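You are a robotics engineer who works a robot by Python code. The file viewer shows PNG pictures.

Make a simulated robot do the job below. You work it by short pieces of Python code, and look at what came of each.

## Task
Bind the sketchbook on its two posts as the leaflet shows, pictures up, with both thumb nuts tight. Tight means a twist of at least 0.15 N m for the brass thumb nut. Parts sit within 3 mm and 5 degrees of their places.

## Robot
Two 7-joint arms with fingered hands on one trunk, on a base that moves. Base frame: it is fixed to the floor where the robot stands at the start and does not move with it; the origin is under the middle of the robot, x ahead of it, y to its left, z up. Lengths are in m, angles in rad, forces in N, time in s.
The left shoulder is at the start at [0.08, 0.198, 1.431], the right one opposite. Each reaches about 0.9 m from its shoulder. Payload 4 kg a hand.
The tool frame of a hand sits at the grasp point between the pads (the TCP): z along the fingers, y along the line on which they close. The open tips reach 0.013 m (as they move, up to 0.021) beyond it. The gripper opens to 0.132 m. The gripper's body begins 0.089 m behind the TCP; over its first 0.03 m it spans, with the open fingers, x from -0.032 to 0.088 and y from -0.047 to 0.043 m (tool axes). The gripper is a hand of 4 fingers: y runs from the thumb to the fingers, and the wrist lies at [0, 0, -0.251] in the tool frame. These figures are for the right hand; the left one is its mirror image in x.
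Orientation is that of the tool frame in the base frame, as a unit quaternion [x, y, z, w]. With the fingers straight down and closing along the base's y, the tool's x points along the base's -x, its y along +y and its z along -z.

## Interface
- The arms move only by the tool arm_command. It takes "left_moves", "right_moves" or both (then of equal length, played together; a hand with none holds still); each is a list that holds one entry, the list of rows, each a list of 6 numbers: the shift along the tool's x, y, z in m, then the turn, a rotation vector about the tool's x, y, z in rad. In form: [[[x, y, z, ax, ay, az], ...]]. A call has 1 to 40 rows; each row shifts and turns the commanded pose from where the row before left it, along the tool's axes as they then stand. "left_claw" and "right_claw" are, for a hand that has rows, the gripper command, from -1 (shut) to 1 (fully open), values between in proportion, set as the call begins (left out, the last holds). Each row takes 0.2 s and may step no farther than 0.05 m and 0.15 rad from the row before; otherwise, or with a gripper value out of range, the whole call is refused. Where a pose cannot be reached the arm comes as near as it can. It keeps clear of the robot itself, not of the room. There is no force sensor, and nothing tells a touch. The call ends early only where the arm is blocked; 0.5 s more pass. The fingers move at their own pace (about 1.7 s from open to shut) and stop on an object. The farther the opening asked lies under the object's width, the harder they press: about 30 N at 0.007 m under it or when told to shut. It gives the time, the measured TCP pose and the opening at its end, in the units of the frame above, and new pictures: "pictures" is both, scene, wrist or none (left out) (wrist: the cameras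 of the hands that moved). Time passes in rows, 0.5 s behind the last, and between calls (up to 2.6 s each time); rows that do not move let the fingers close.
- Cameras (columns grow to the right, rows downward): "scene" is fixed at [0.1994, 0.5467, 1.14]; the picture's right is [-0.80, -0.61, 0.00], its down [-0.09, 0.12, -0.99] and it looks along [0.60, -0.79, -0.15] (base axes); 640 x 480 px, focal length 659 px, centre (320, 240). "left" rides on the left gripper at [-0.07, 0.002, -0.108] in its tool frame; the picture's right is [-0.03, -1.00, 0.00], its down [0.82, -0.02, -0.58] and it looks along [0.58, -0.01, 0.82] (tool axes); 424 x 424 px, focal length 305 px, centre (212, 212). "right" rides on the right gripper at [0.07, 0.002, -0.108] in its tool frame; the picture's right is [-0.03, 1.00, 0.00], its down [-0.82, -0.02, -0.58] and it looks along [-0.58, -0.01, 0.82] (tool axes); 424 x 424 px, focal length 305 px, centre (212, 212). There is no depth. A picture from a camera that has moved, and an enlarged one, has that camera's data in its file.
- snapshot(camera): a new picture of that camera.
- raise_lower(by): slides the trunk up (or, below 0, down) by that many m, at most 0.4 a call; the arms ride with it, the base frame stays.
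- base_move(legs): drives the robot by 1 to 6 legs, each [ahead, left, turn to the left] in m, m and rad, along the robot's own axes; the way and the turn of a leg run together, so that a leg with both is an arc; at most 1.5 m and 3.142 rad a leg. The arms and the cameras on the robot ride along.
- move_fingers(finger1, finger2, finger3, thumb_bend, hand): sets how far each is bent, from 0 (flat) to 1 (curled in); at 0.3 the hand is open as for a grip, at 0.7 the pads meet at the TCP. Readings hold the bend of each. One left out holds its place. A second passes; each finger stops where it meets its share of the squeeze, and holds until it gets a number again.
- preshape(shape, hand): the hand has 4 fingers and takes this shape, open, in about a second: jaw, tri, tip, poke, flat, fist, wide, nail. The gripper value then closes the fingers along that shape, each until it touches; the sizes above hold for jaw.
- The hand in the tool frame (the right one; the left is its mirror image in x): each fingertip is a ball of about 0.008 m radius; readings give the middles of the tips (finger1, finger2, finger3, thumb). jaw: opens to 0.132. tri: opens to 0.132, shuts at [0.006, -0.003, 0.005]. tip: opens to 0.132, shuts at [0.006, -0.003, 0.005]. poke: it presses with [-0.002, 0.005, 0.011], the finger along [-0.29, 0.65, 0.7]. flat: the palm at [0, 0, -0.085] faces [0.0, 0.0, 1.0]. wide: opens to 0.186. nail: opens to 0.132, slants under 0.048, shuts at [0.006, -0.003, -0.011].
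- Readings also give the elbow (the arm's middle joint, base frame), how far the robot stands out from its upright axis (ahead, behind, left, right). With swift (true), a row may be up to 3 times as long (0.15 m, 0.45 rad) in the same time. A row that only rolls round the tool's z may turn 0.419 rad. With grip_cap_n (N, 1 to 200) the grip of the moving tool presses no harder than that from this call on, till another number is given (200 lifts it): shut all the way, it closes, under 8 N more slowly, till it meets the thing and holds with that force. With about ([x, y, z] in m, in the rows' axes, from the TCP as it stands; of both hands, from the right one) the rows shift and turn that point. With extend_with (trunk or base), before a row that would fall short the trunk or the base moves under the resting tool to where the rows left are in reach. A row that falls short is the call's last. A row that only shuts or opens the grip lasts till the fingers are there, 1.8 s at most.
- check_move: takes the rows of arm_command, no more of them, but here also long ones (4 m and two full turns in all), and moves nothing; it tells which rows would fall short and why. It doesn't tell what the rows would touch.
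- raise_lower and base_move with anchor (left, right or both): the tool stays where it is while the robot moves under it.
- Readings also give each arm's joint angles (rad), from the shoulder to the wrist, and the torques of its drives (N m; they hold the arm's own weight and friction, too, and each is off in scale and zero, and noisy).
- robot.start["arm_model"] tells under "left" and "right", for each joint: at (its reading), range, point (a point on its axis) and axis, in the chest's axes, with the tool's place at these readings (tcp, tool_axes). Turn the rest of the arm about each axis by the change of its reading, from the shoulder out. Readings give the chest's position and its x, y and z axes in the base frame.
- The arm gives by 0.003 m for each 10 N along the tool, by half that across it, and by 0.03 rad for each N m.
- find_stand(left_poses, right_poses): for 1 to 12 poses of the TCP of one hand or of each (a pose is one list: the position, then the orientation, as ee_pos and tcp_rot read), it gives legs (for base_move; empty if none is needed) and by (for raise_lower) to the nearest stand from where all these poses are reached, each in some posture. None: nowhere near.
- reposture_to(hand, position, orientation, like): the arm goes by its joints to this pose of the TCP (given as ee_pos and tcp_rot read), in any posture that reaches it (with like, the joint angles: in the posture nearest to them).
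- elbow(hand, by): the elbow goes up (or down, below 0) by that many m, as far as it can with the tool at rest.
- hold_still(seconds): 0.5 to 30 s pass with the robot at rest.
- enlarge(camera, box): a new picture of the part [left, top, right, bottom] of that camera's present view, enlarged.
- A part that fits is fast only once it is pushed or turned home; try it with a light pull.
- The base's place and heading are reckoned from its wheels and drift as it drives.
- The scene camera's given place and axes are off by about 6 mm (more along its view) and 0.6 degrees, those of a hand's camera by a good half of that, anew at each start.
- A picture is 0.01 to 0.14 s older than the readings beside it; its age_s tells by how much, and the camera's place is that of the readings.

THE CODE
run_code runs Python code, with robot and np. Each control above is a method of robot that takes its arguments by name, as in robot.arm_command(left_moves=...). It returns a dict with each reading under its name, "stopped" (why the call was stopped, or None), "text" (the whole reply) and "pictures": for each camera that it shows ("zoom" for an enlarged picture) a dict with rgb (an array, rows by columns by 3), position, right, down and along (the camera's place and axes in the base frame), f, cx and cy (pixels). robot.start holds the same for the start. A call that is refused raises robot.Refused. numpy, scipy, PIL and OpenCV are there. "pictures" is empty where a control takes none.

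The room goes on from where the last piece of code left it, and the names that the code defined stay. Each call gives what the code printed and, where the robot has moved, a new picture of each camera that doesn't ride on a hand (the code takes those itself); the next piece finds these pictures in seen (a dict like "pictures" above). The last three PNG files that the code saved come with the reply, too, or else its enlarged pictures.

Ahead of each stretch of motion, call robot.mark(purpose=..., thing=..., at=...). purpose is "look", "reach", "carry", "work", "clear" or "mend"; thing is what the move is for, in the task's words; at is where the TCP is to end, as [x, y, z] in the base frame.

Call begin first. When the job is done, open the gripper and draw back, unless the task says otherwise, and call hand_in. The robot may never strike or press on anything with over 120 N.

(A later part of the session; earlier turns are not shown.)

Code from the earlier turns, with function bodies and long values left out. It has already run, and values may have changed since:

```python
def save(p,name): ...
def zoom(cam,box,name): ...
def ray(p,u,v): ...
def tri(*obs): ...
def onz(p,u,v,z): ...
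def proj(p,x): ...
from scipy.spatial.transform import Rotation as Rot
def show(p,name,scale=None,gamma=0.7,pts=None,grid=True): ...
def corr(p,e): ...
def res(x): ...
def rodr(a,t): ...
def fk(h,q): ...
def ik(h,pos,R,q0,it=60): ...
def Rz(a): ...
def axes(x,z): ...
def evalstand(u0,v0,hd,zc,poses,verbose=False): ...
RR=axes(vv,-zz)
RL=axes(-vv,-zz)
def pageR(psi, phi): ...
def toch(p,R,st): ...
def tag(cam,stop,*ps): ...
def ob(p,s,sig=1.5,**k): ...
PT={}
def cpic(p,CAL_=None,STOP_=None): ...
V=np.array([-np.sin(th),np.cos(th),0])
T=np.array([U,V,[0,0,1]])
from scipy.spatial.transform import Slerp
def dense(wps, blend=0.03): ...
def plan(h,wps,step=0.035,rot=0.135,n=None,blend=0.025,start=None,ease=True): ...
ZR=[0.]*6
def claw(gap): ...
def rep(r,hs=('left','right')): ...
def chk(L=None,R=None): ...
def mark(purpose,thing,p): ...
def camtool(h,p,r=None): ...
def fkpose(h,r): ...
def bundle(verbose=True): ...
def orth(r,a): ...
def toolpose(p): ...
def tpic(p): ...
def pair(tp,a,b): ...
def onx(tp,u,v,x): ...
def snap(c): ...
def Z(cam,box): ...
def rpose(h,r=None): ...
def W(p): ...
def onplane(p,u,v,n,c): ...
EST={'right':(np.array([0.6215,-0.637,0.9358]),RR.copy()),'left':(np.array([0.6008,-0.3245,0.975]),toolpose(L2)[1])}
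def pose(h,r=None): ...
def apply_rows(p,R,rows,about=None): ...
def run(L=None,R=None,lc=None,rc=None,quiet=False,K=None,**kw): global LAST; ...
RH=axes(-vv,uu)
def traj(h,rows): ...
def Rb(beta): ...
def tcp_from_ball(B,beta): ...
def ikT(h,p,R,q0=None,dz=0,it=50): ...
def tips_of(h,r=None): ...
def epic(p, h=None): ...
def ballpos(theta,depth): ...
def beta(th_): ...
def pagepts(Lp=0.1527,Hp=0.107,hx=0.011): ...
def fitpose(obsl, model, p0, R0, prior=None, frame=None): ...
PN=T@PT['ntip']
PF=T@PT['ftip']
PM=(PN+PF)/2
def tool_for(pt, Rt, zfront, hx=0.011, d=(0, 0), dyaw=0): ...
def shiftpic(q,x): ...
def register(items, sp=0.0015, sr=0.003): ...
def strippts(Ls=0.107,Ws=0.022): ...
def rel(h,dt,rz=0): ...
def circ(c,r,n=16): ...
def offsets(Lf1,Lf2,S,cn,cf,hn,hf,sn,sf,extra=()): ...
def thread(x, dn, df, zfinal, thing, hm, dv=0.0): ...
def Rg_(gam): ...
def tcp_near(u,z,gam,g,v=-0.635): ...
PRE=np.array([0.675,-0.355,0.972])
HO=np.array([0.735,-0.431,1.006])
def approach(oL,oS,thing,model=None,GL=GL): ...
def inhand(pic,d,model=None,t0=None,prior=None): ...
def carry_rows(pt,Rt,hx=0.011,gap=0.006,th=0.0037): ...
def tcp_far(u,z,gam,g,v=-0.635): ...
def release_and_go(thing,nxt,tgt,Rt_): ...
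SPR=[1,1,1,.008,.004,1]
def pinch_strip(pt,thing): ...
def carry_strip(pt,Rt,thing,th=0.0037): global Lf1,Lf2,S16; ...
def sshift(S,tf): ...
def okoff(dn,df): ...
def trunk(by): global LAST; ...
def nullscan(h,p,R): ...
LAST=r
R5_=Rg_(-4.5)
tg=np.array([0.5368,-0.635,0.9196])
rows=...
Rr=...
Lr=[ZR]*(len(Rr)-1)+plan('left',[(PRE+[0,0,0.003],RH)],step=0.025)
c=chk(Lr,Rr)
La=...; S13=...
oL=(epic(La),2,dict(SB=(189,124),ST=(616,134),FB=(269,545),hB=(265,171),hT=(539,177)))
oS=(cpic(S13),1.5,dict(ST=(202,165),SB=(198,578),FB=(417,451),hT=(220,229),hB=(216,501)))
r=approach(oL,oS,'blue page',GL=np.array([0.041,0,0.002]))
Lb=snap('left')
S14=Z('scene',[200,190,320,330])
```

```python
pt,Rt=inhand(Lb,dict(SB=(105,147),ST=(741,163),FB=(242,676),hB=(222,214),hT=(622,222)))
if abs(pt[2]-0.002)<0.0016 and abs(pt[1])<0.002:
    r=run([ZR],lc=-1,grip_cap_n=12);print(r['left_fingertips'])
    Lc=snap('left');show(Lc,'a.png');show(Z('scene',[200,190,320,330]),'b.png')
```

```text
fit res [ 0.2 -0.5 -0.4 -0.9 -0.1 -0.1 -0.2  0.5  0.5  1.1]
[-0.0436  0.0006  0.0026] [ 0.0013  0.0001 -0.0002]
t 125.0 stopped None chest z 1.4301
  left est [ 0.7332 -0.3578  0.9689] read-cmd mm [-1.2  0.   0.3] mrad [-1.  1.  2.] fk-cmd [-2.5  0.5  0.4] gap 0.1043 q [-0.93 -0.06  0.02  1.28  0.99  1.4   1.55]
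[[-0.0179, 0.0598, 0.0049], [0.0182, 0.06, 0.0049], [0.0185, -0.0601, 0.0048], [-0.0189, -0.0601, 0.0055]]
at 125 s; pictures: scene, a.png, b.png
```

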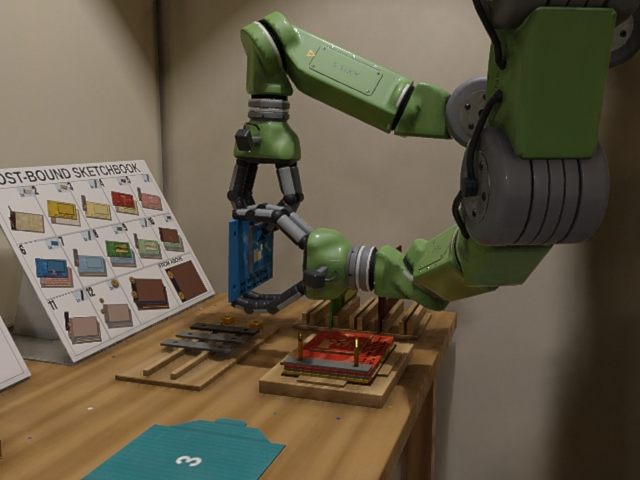

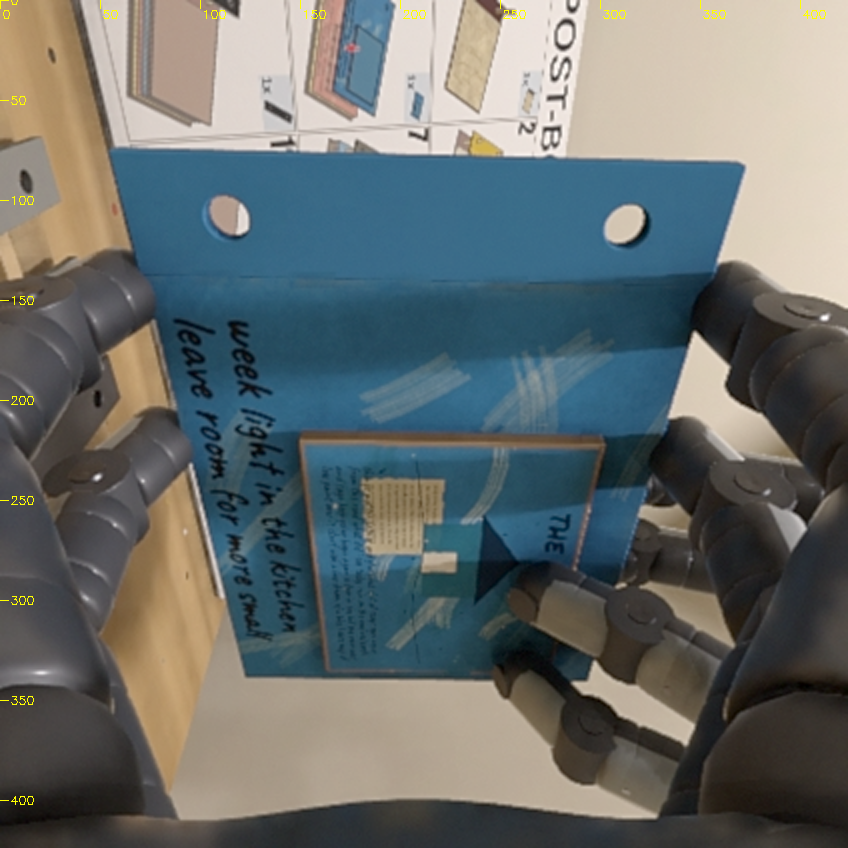

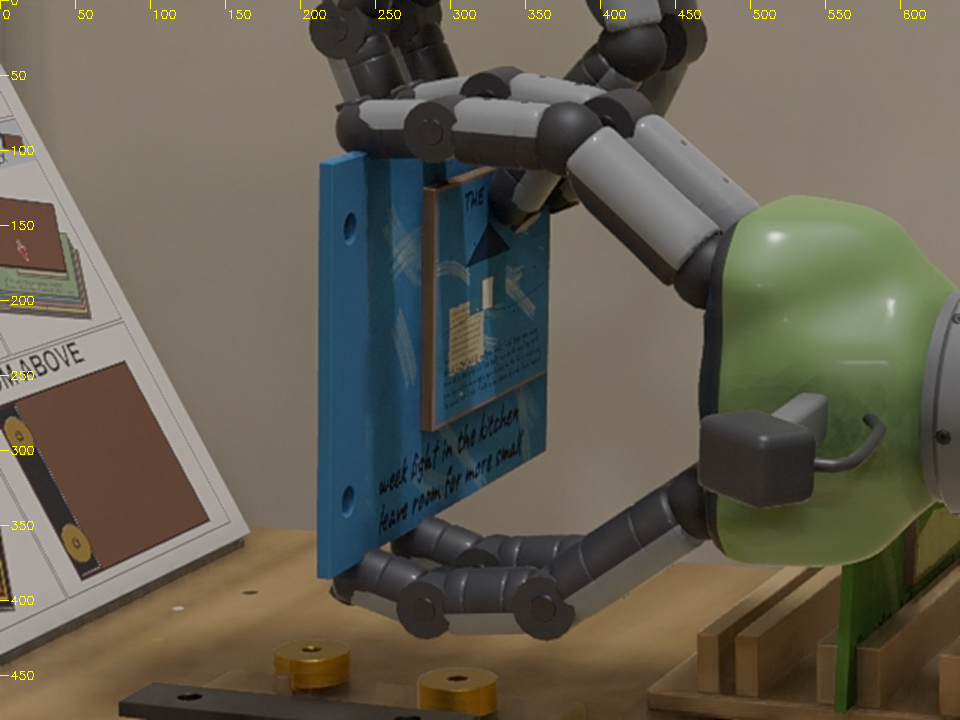

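```python
pt,Rt=inhand(Lc,dict(SB=(110,152),ST=(745,165),FB=(246,676),hB=(227,217),hT=(626,225)))
tg,Rg=tool_for(pt,Rt,PM[2]+0.0037+0.007,d=(-0.001,0.0005))
Rmid=Slerp([0,1],Rot.from_matrix([pose('left')[1],Rg]))
Lr=[ZR]*6+plan('left',[([0.64,-0.335,0.985],Rmid(0.7).as_matrix()),(tg+[0,0,0.052],Rg)],step=0.022,rot=0.125,blend=0.02)
Rr=[ZR,ZR]+plan('right',[([0.735,-0.47,1.03],Rg_(-2)),([0.72,-0.56,1.03],RR),([0.6565,-0.635,1.022],RR)],step=0.03)
c=chk(Lr,Rr)
if 'every row is in reach' in c['text']:
    mark('carry','blue page',tg)
    r=run(Lr,Rr,rc=claw(0.020))
    if not r['stopped']:
        trunk(-0.051)
        Lf1=Z('left',[45,30,145,130]);Lf2=Z('left',[280,35,380,135]);show(Lf1,'a.png');show(Lf2,'b.png');S16=Z('scene',[270,305,390,395]);show(S16,'c.png')
```

```text
fit res [ 0.2 -0.8 -0.4 -0.7  0.1 -0.1 -0.3  0.8  0.5  0.8]
[-0.0431 -0.0002  0.0025] [-0.0001 -0.0039 -0.0027]
every row is in reach
left fingertips at the last pose, as now bent (base frame): [[0.601, -0.116, 0.953], [0.612, -0.151, 0.953], [0.726, -0.113, 0.953], [0.715, -0.078, 0.952]]
right fingertips at the last pose, as now bent (base frame): [[0.827, -0.371, 1.019], [0.839, -0.405, 1.019], [0.821, -0.411, 1.018], [0.81, -0.377, 1.019]]
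t 131.1 stopped None chest z 1.4301
  left est [ 0.5922 -0.3212  0.9576] read-cmd mm [-0.3  0.2 -0. ] mrad [-0.  2.  0.] fk-cmd [-0.8 -0.7  1.1] gap 0.1036 q [-0.56 -0.38  0.74  1.59  2.13  2.54 -0.26]
  right est [ 0.6562 -0.6349  1.0214] read-cmd mm [-1.2  0.3 -2.2] mrad [ 0. -0. -3.] fk-cmd [-1.9 -1.1 -0.6] gap 0.0204 q [ 0.18 -0.18  1.    1.18  2.02  2.67  1.63]
trunk -0.04719999999999991 None
right [-0.8439 -1.385  -4.75  ]
left [ 1.3785 -0.3936 -2.6033]
at 133 s; pictures: scene, a.png, b.png, c.png
```

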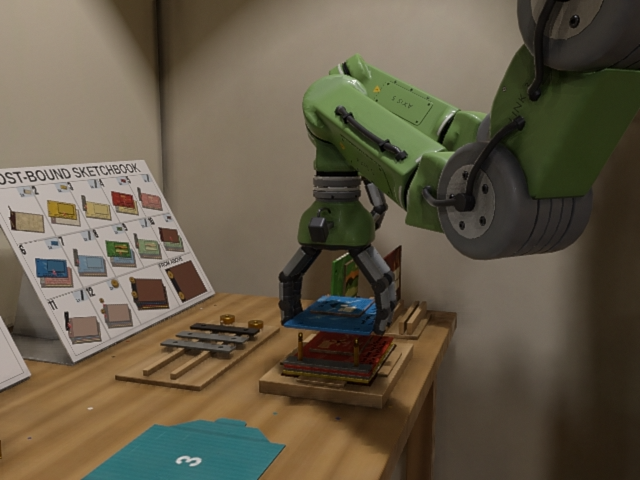

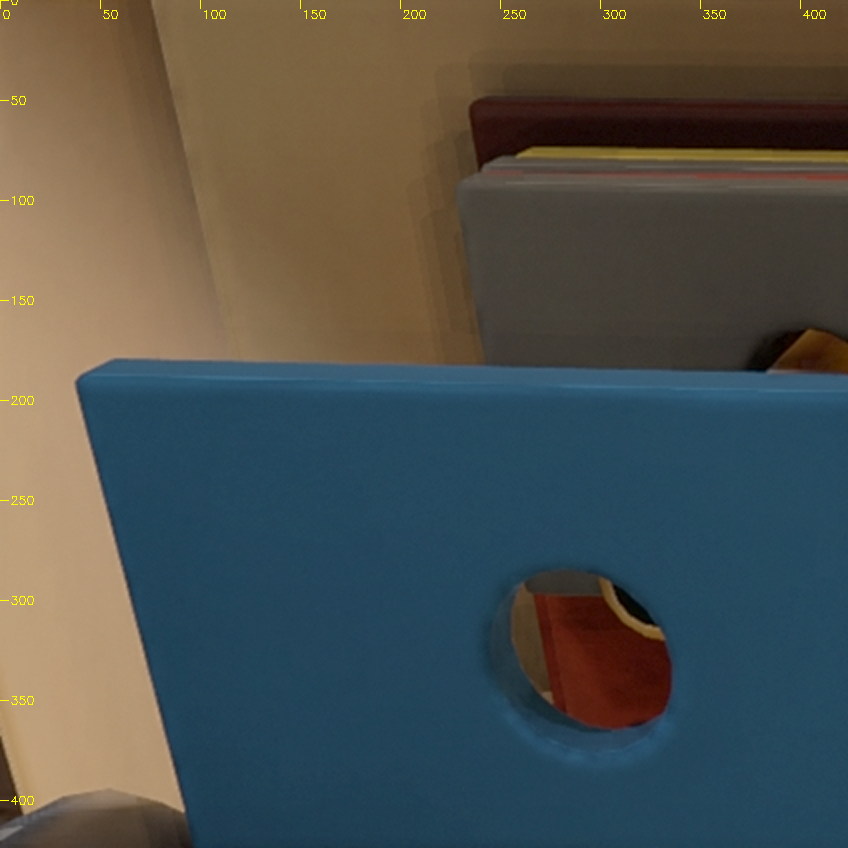

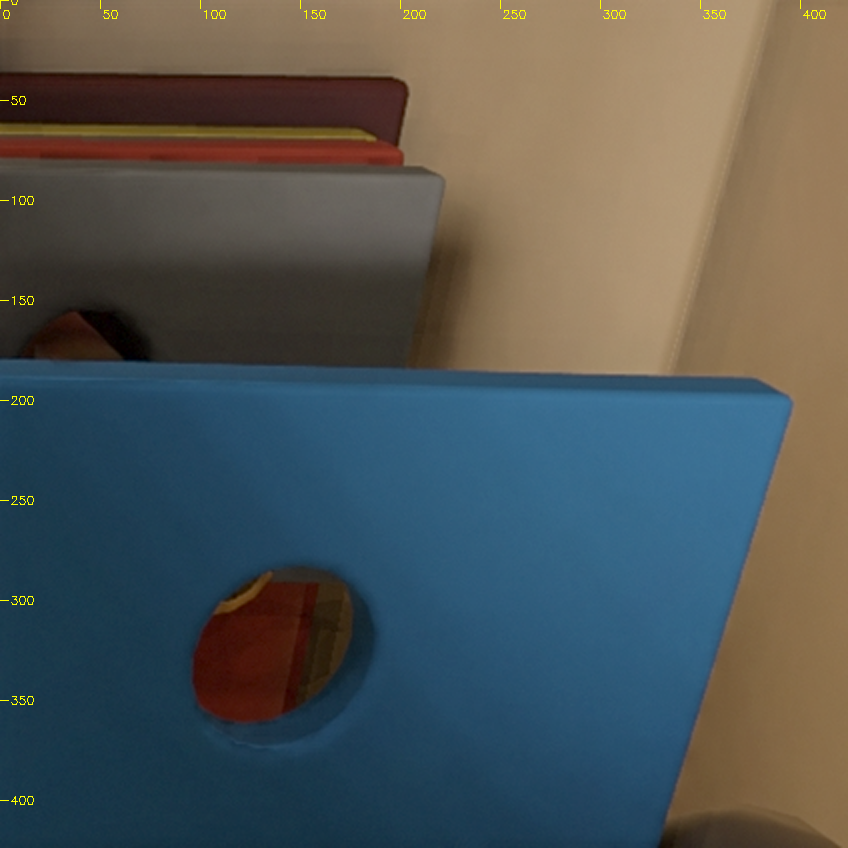

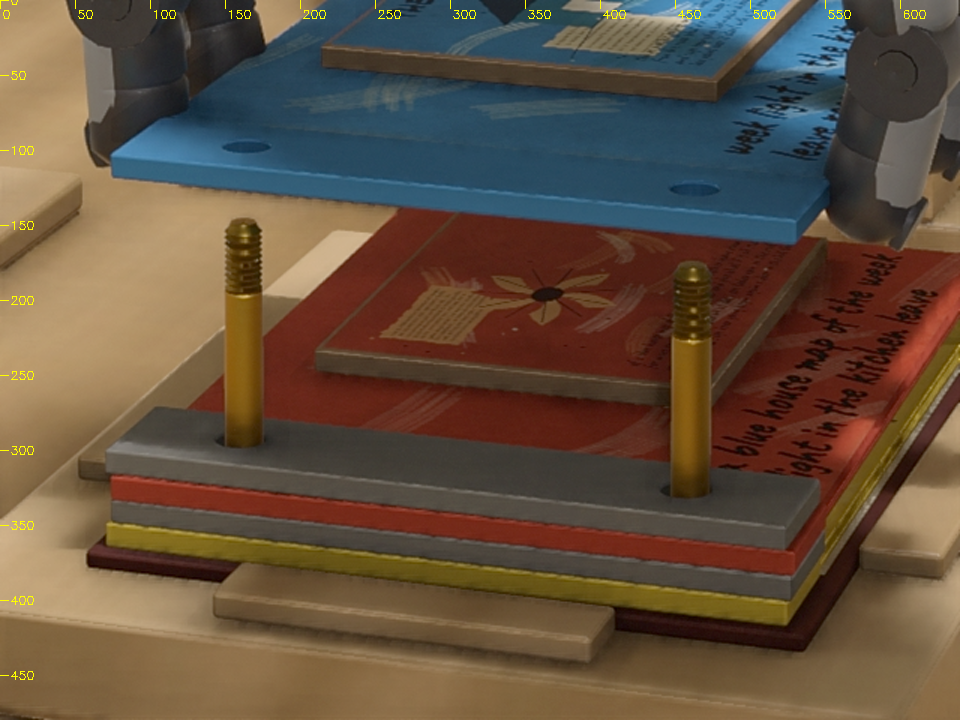

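```python
cS=cpic(S16)
for n,q in dict(s2top=(106,441),redtop=(111,474),s1top=(111,500),yeltop=(106,523)).items(): print(n,T@onplane(cS,q[0]/1.5,q[1]/1.5,V,-0.278))
ztop=(T@onplane(cS,106/1.5,447/1.5,V,-0.278))[2]
print('by hole',T@onplane(cS,241/1.5,440/1.5,V,-0.289),T@onplane(cS,686/1.5,490/1.5,V,-0.289))
x,dn,df,e1,e2=offsets(Lf1,Lf2,sshift(S16,(244,221.5)),(469,106),(410,87),(580,664),(284,656),(694,189),(246,147),extra=[(0,PT['ntip'],(660,578)),(1,PT['ftip'],(215,555))])
```

```text
s2top [ 0.6469 -0.278   0.8584]
redtop [ 0.6461 -0.278   0.8532]
s1top [ 0.6461 -0.278   0.849 ]
yeltop [ 0.647  -0.278   0.8452]
by hole [ 0.6287 -0.289   0.8569] [ 0.5572 -0.289   0.857 ]
scene shift px [4.465  1.7824]
  reg shift mm [ 0.7 -1.1 -2.1] mrad [-0.6  0.4 -6.8] res [ 2.  -1.8 -2.9  0.7 -1.3 -0.   2.1  0.9]
near hole - post [-0.2 -0.3 12.1] [0.0002, 0.0002] far [ 0.  -1.  11.6] [0.0, 0.0]
at 133 s; pictures: none, as the robot has not moved
```

```python
def thread2(x,dn,df,zfront,thing,hm,dv=0.0):
    p_,R_=pose('left');p_=p_+T@x[:3];p_[2]=PM[2]+(dn[2]+df[2])/2-(R_@hm)[2];EST['left']=(p_,R_)
    return thread(np.zeros(6),dn,df,zfront-(R_@hm)[2],thing,hm,dv)
hm=pt+Rt@[0.011,0,0]
r=thread2(x,dn,df,0.8624,'blue page',hm)
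show(snap('left'),'a.png');S22=Z('scene',[270,315,390,405]);show(S22,'b.png')
```

```text
t 134.9 stopped None chest z 1.3832
  left est [ 0.5931 -0.3216  0.8651] read-cmd mm [-2.5  0.9  0. ] mrad [ 1.  0. -2.] fk-cmd [-2.   1.9  1. ] gap 0.1036 q [-0.56 -0.32  0.58  1.59  2.28  2.33 -0.09]
at 135 s; pictures: scene, a.png, b.png
```

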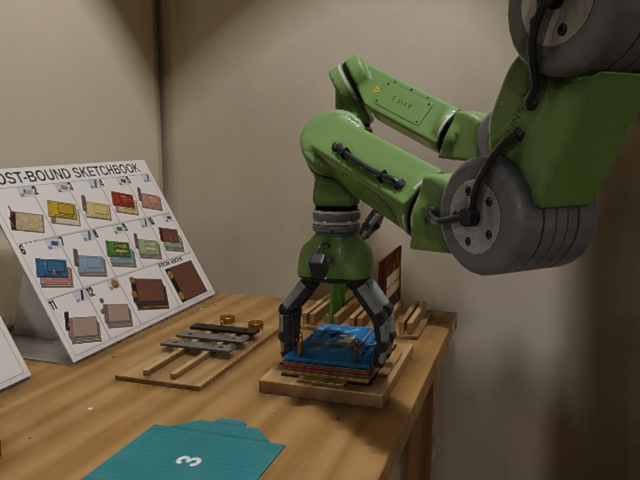

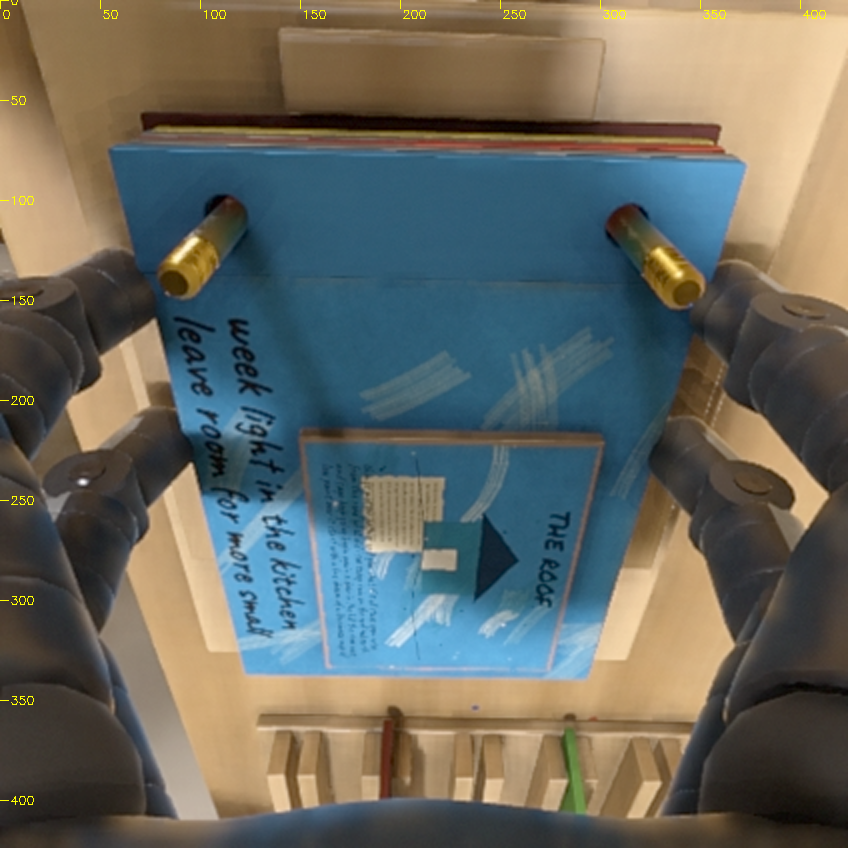

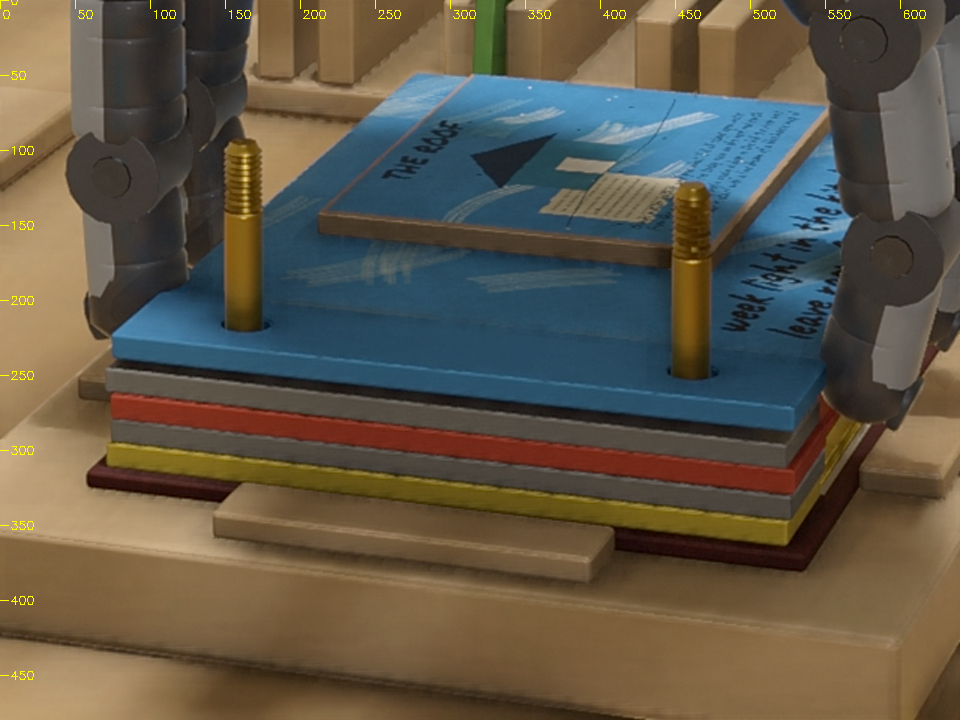

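```python
RS=RL@Rz(0.003)
S18=release_and_go('blue page','third spacer strip',[0.8046,-0.3268,0.8437],RS)
show(S18,'a.png');Lg=snap('left');show(Lg,'b.png')
```

```text
every row is in reach
left fingertips at the last pose, as now bent (base frame): [[0.795, -0.056, 0.84], [0.807, -0.091, 0.84], [0.938, -0.047, 0.84], [0.926, -0.013, 0.84]]
t 140.1 stopped None chest z 1.3796
  left est [ 0.8043 -0.3266  0.8446] read-cmd mm [0.7 0.3 3.1] mrad [-2. -1.  0.] fk-cmd [-1.3  0.2  4. ] gap 0.1222 q [-0.28  0.39  0.27  0.97  2.48  2.   -0.18]
at 140 s; pictures: scene, a.png, b.png
```

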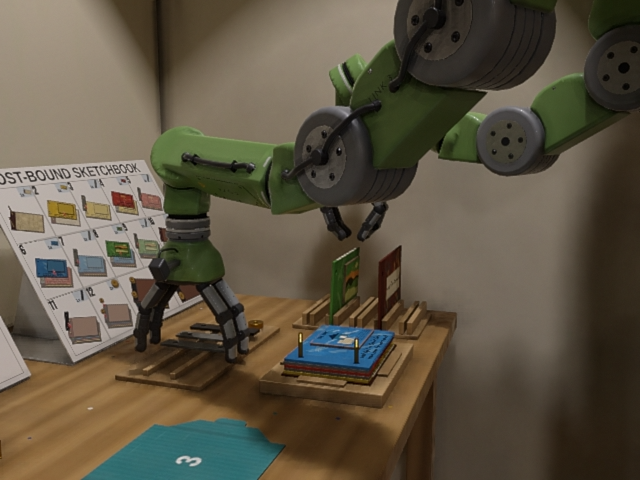

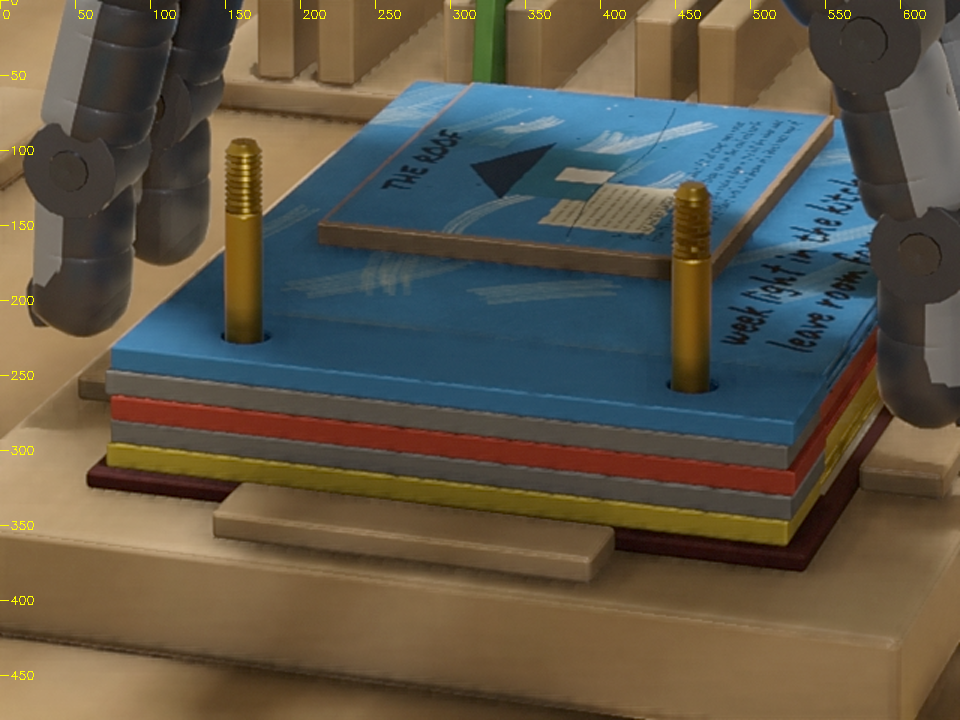

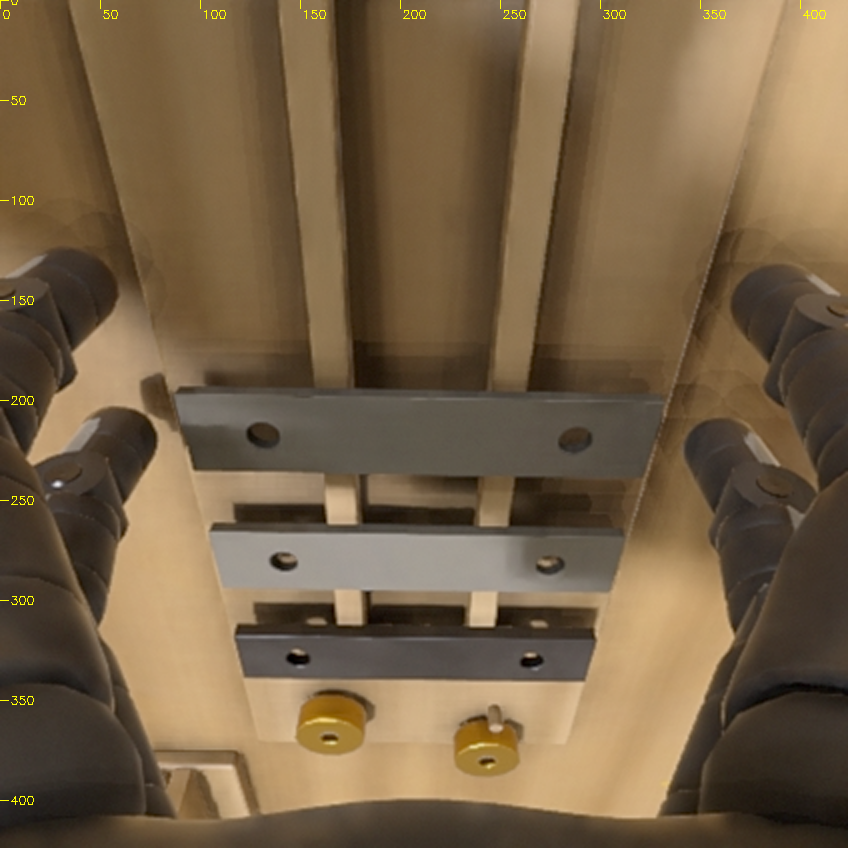

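```python
Ln=Z('left',[140,310,270,424]);eLn=epic(Ln);show(Ln,'b.png')
pt,Rt=inhand(Lg,dict(SB=(175,393),ST=(665,401),FB=(194,470),FT=(643,477),hB=(263,435),hT=(575,440)),strippts(),[0.018,0,0.003],SPR)
pinch_strip(pt,'third spacer strip')
Lh=snap('left');show(Lh,'a.png')
```

```text
fit res [-0.1 -0.2 -0.2 -0.2  0.4  0.4 -0.4  0.4 -0.3 -0.2  0.6 -0.1 -0.   0.   0.   0.  -0.1 -0. ]
[0.0173 0.0003 0.0048] [ 0.0004 -0.0002 -0.0043]
off [-0.0007  0.0003  0.0028]
t 143.7 stopped None chest z 1.3796
  left est [ 0.8037 -0.3256  0.8572] read-cmd mm [-1.3  1.3 -0.2] mrad [-1. -0.  0.] fk-cmd [-1.1  1.8  2.4] gap 0.0938 q [-0.27  0.37  0.31  1.    2.45  2.05 -0.22]
[[-0.0174, 0.0522, 0.0063], [0.0189, 0.0588, 0.0043], [0.018, -0.0595, 0.0041], [-0.0182, -0.0518, 0.005]]
at 144 s; pictures: scene, b.png, a.png
```

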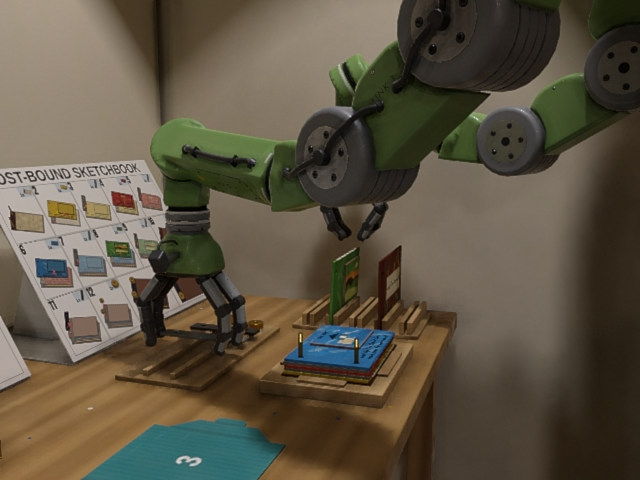

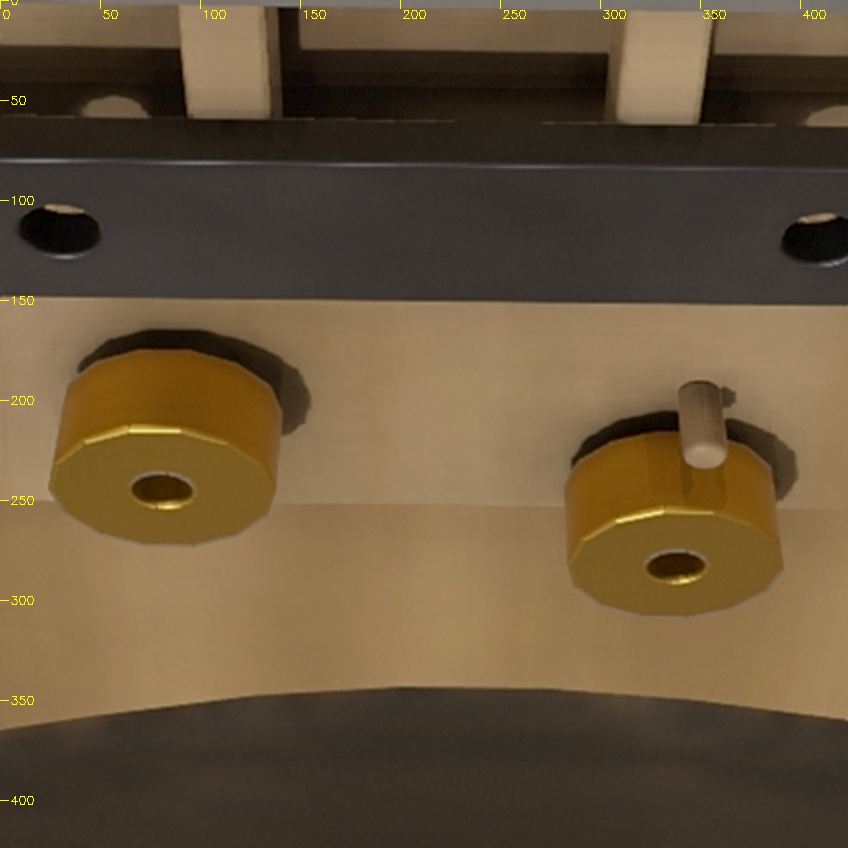

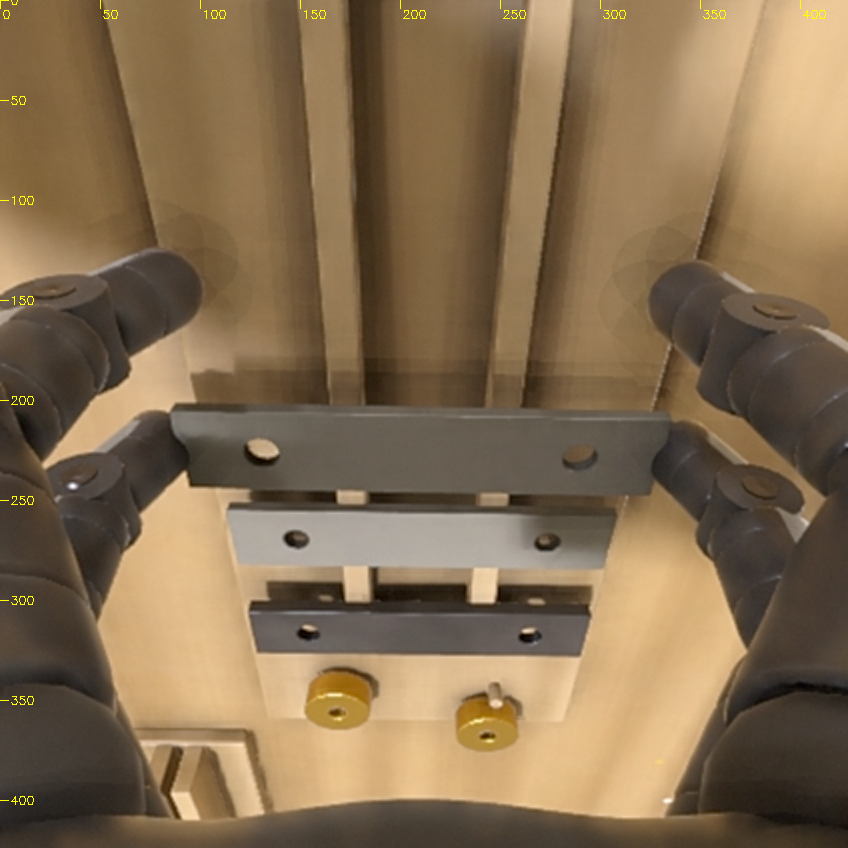

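```python
pt,Rt=inhand(Lh,dict(SB=(170,408),ST=(672,419),FB=(190,487),FT=(650,496),hB=(262,451),hT=(580,458)),strippts(),[0.018,0,0.003],SPR)
carry_strip(pt,Rt,'third spacer strip')
```

```text
fit res [ 0.2  0.1  0.2 -0.   0.4 -0.  -0.8  0.1 -0.8  0.   0.8 -0.2  0.  -0.  -0.   0.1  0.   0. ]
[ 0.0185 -0.0002  0.    ] [0.0006 0.0001 0.0016]
t 146.4 stopped None chest z 1.3798
  left est [ 0.592  -0.2713  0.9022] read-cmd mm [-1.6 -2.7  0.8] mrad [-2. -2. -4.] fk-cmd [-2.8 -3.5  3.4] gap 0.094 q [-0.45 -0.47  0.7   1.72  2.12  2.54 -0.36]
at 150 s; pictures: scene, a.png, b.png, c.png
```

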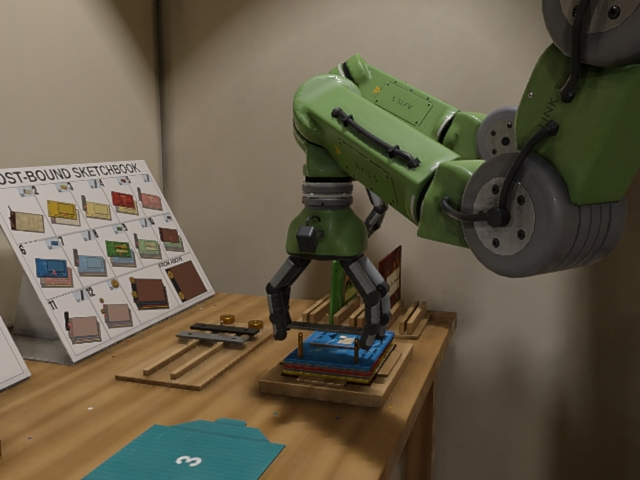

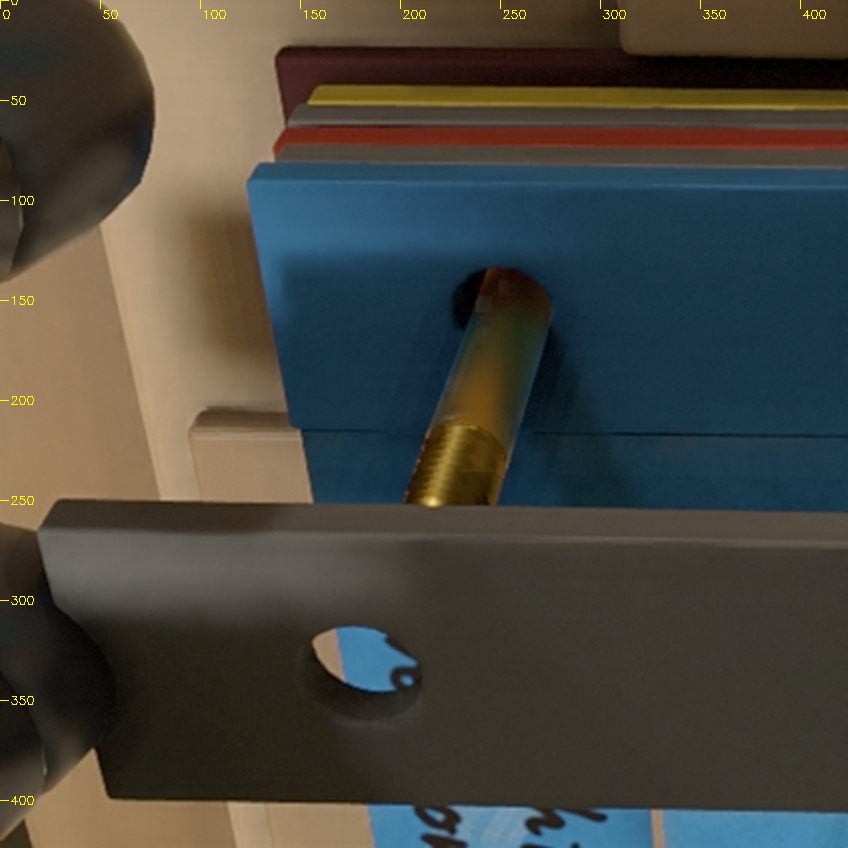

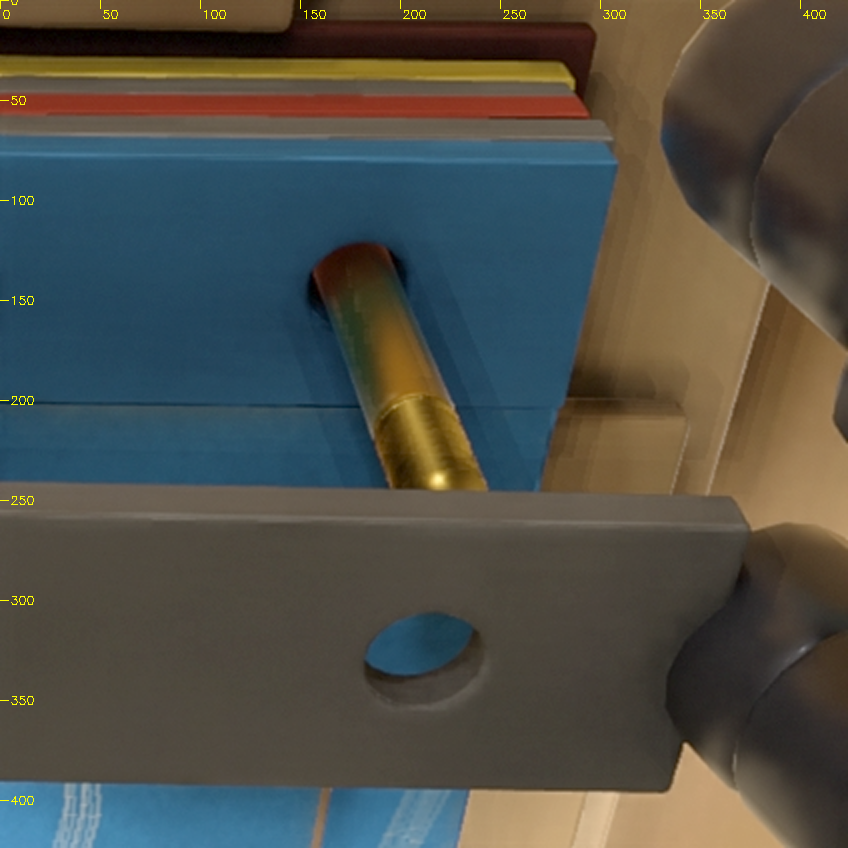

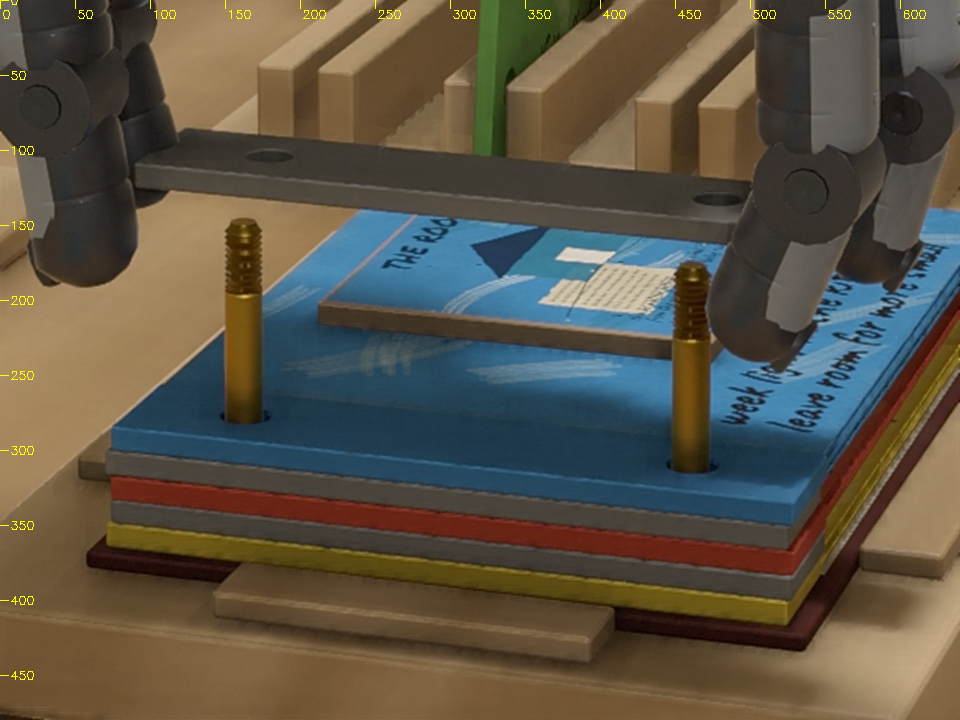

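```python
x,dn,df,e1,e2=offsets(Lf1,Lf2,sshift(S16,(244,221.5)),(274,56),(597,34),(360,673),(425,659),(718,199),(270,156))
def okoff(dn,df): return max(np.abs(dn[:2]).max(),np.abs(df[:2]).max())<0.005 and np.abs(dn-df)[:2].max()<0.0013
if okoff(dn,df):
    r=thread2(x,dn,df,0.8695,'third spacer strip',pt,dv=-0.0002)
    show(snap('left'),'a.png');S22=Z('scene',[270,315,390,405]);show(S22,'b.png')
```

```text
scene shift px [4.465  1.7824]
  reg shift mm [-1.3 -2.8  1. ] mrad [-2.2 -1.5 -6.6] res [-0.  -2.1 -0.2  2.6]
near hole - post [-3.  -3.5  9.9] [0.0001, 0.0001] far [-2.8 -4.4  9.5] [0.0001, 0.0001]
t 152.0 stopped None chest z 1.3792
  left est [ 0.5937 -0.2695  0.8705] read-cmd mm [1.  3.7 4. ] mrad [-3. -5.  1.] fk-cmd [-0.9  5.   4.4] gap 0.082 q [-0.42 -0.42  0.58  1.72  2.24  2.4  -0.26]
at 152 s; pictures: scene, a.png, b.png
```

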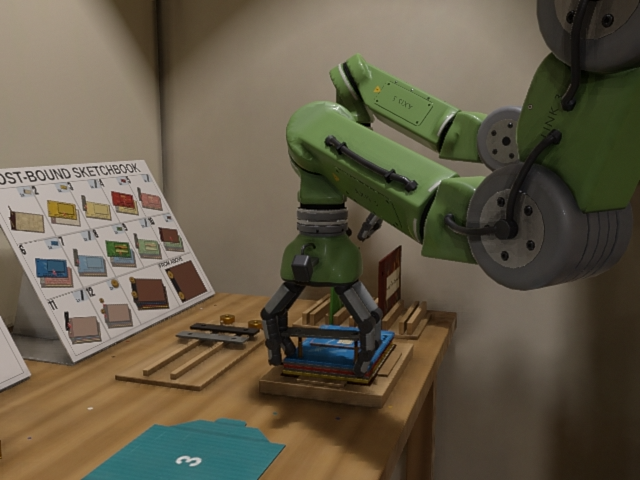

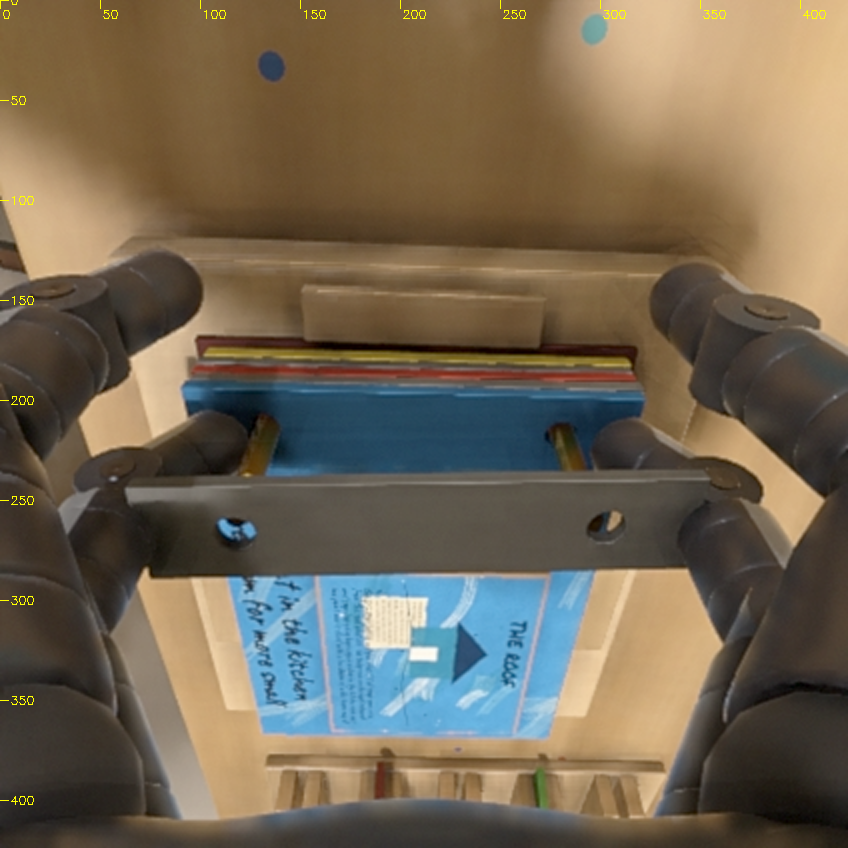

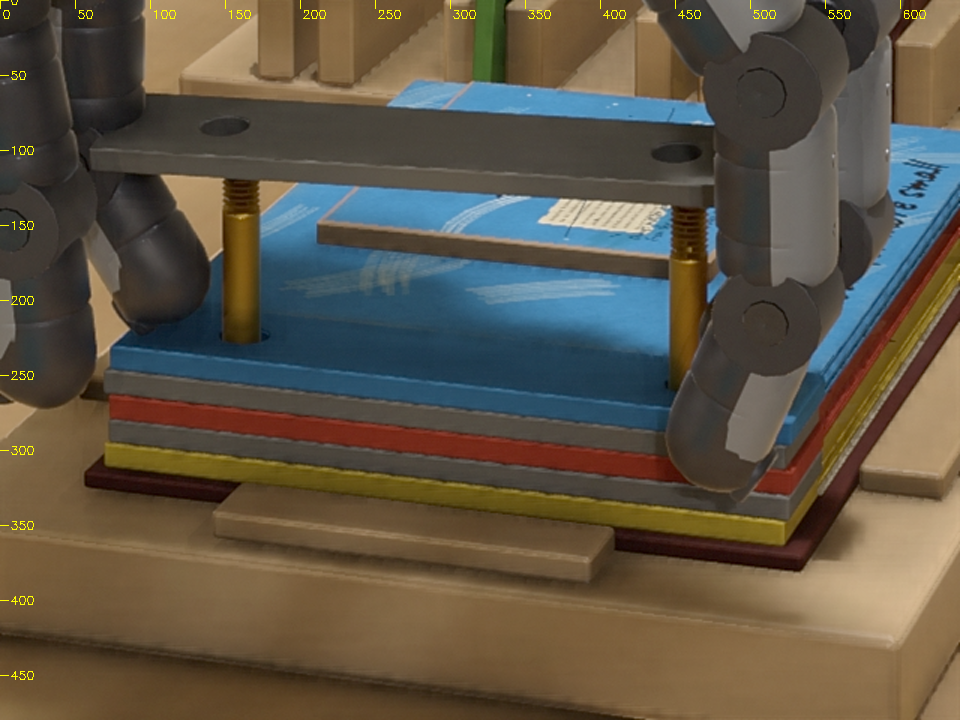

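```python
print(LAST['left_fingertips'],LAST['left_joint torques'])
Lf1=Z('left',[55,160,195,300]);Lf2=Z('left',[240,160,380,300]);show(Lf1,'a.png');show(Lf2,'b.png');S16=Z('scene',[270,305,390,395]);show(S16,'c.png')
```

```text
[[-0.0174, 0.0522, 0.0063], [0.0171, 0.047, 0.0028], [0.018, -0.0466, 0.0038], [-0.0182, -0.0518, 0.005]] [0.43, 2.84, 5.64, 3.81, 0.05, -0.07, -0.03]
at 152 s; pictures: a.png, b.png, c.png
```

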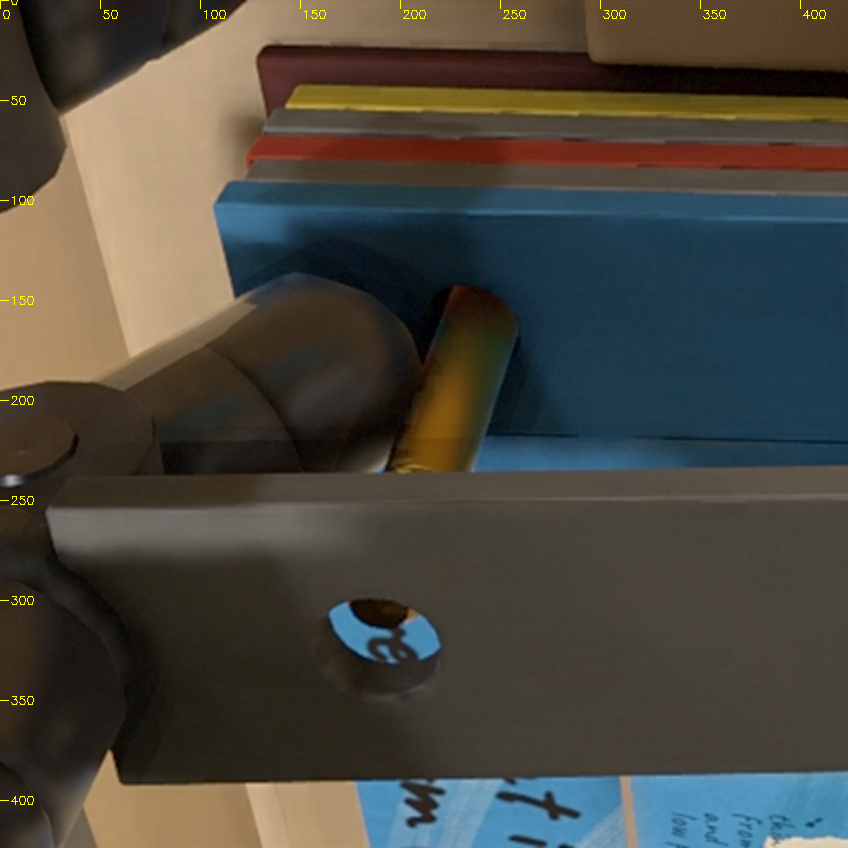

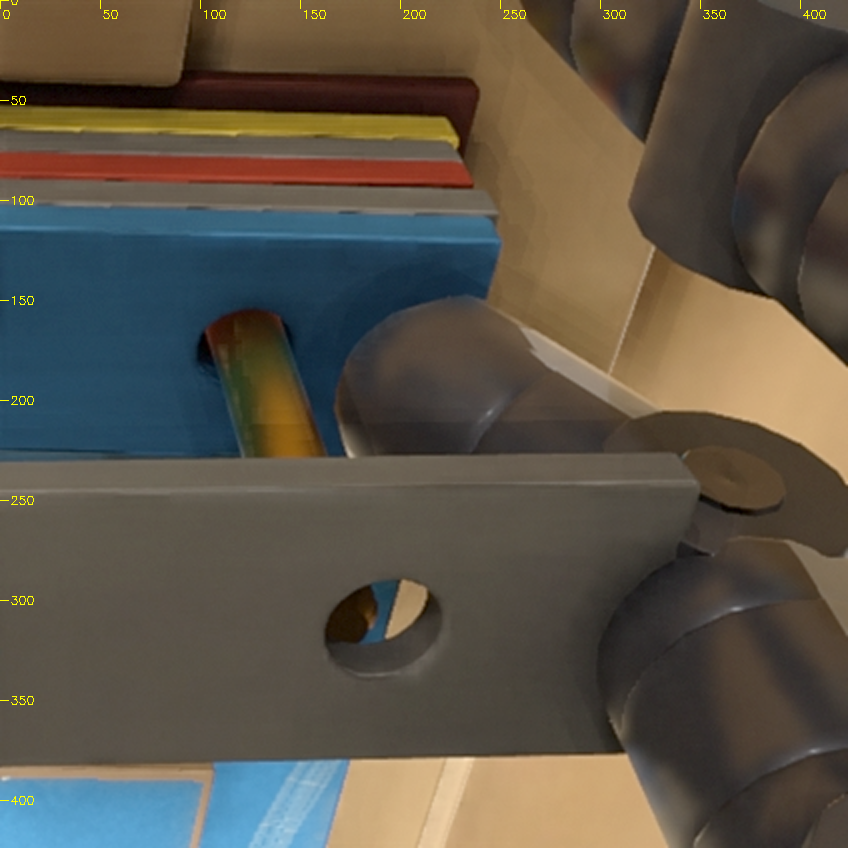

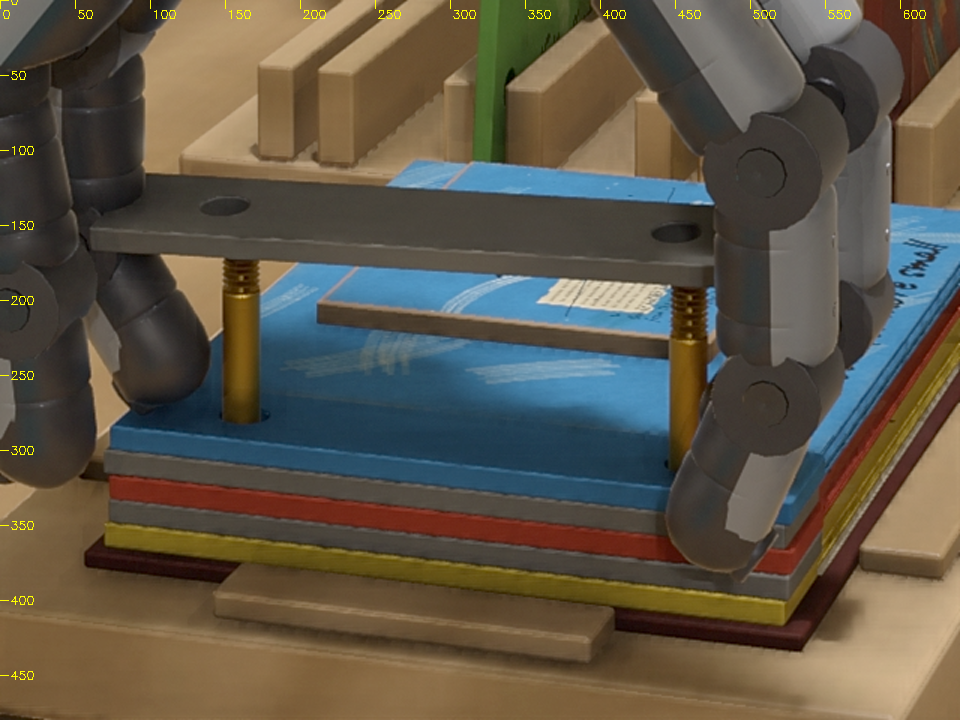

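```python
x,dn,df,e1,e2=offsets(Lf1,Lf2,sshift(S16,(241.5,221.5)),(256,56),(481,89),(378,647),(383,628),(676,232),(224,206),extra=[(0,PT['ntip'],(378,594)),(1,PT['ftip'],(336,612))])
show(e1,'a.png',pts=circ(PN,0.00175)+circ(PN+dn,0.0038));show(e2,'b.png',pts=circ(PF,0.00175)+circ(PF+df,0.0038))
print(pose('left')[0],rpose('left')[0])
```

```text
scene shift px [2.7983 1.7824]
  reg shift mm [1.  0.6 3.5] mrad [ 1.9 -2.  -4.3] res [ 0.3 -2.9 -1.7 -0.9  0.5  0.1  0.7  3.1]
near hole - post [1.7 1.2 5.8] [0.0002, 0.0002] far [2.1 2.  2.9] [0.0001, 0.0001]
[ 0.5937 -0.2695  0.8705] [ 0.5944 -0.2667  0.8735]
at 152 s; pictures: a.png, b.png
```

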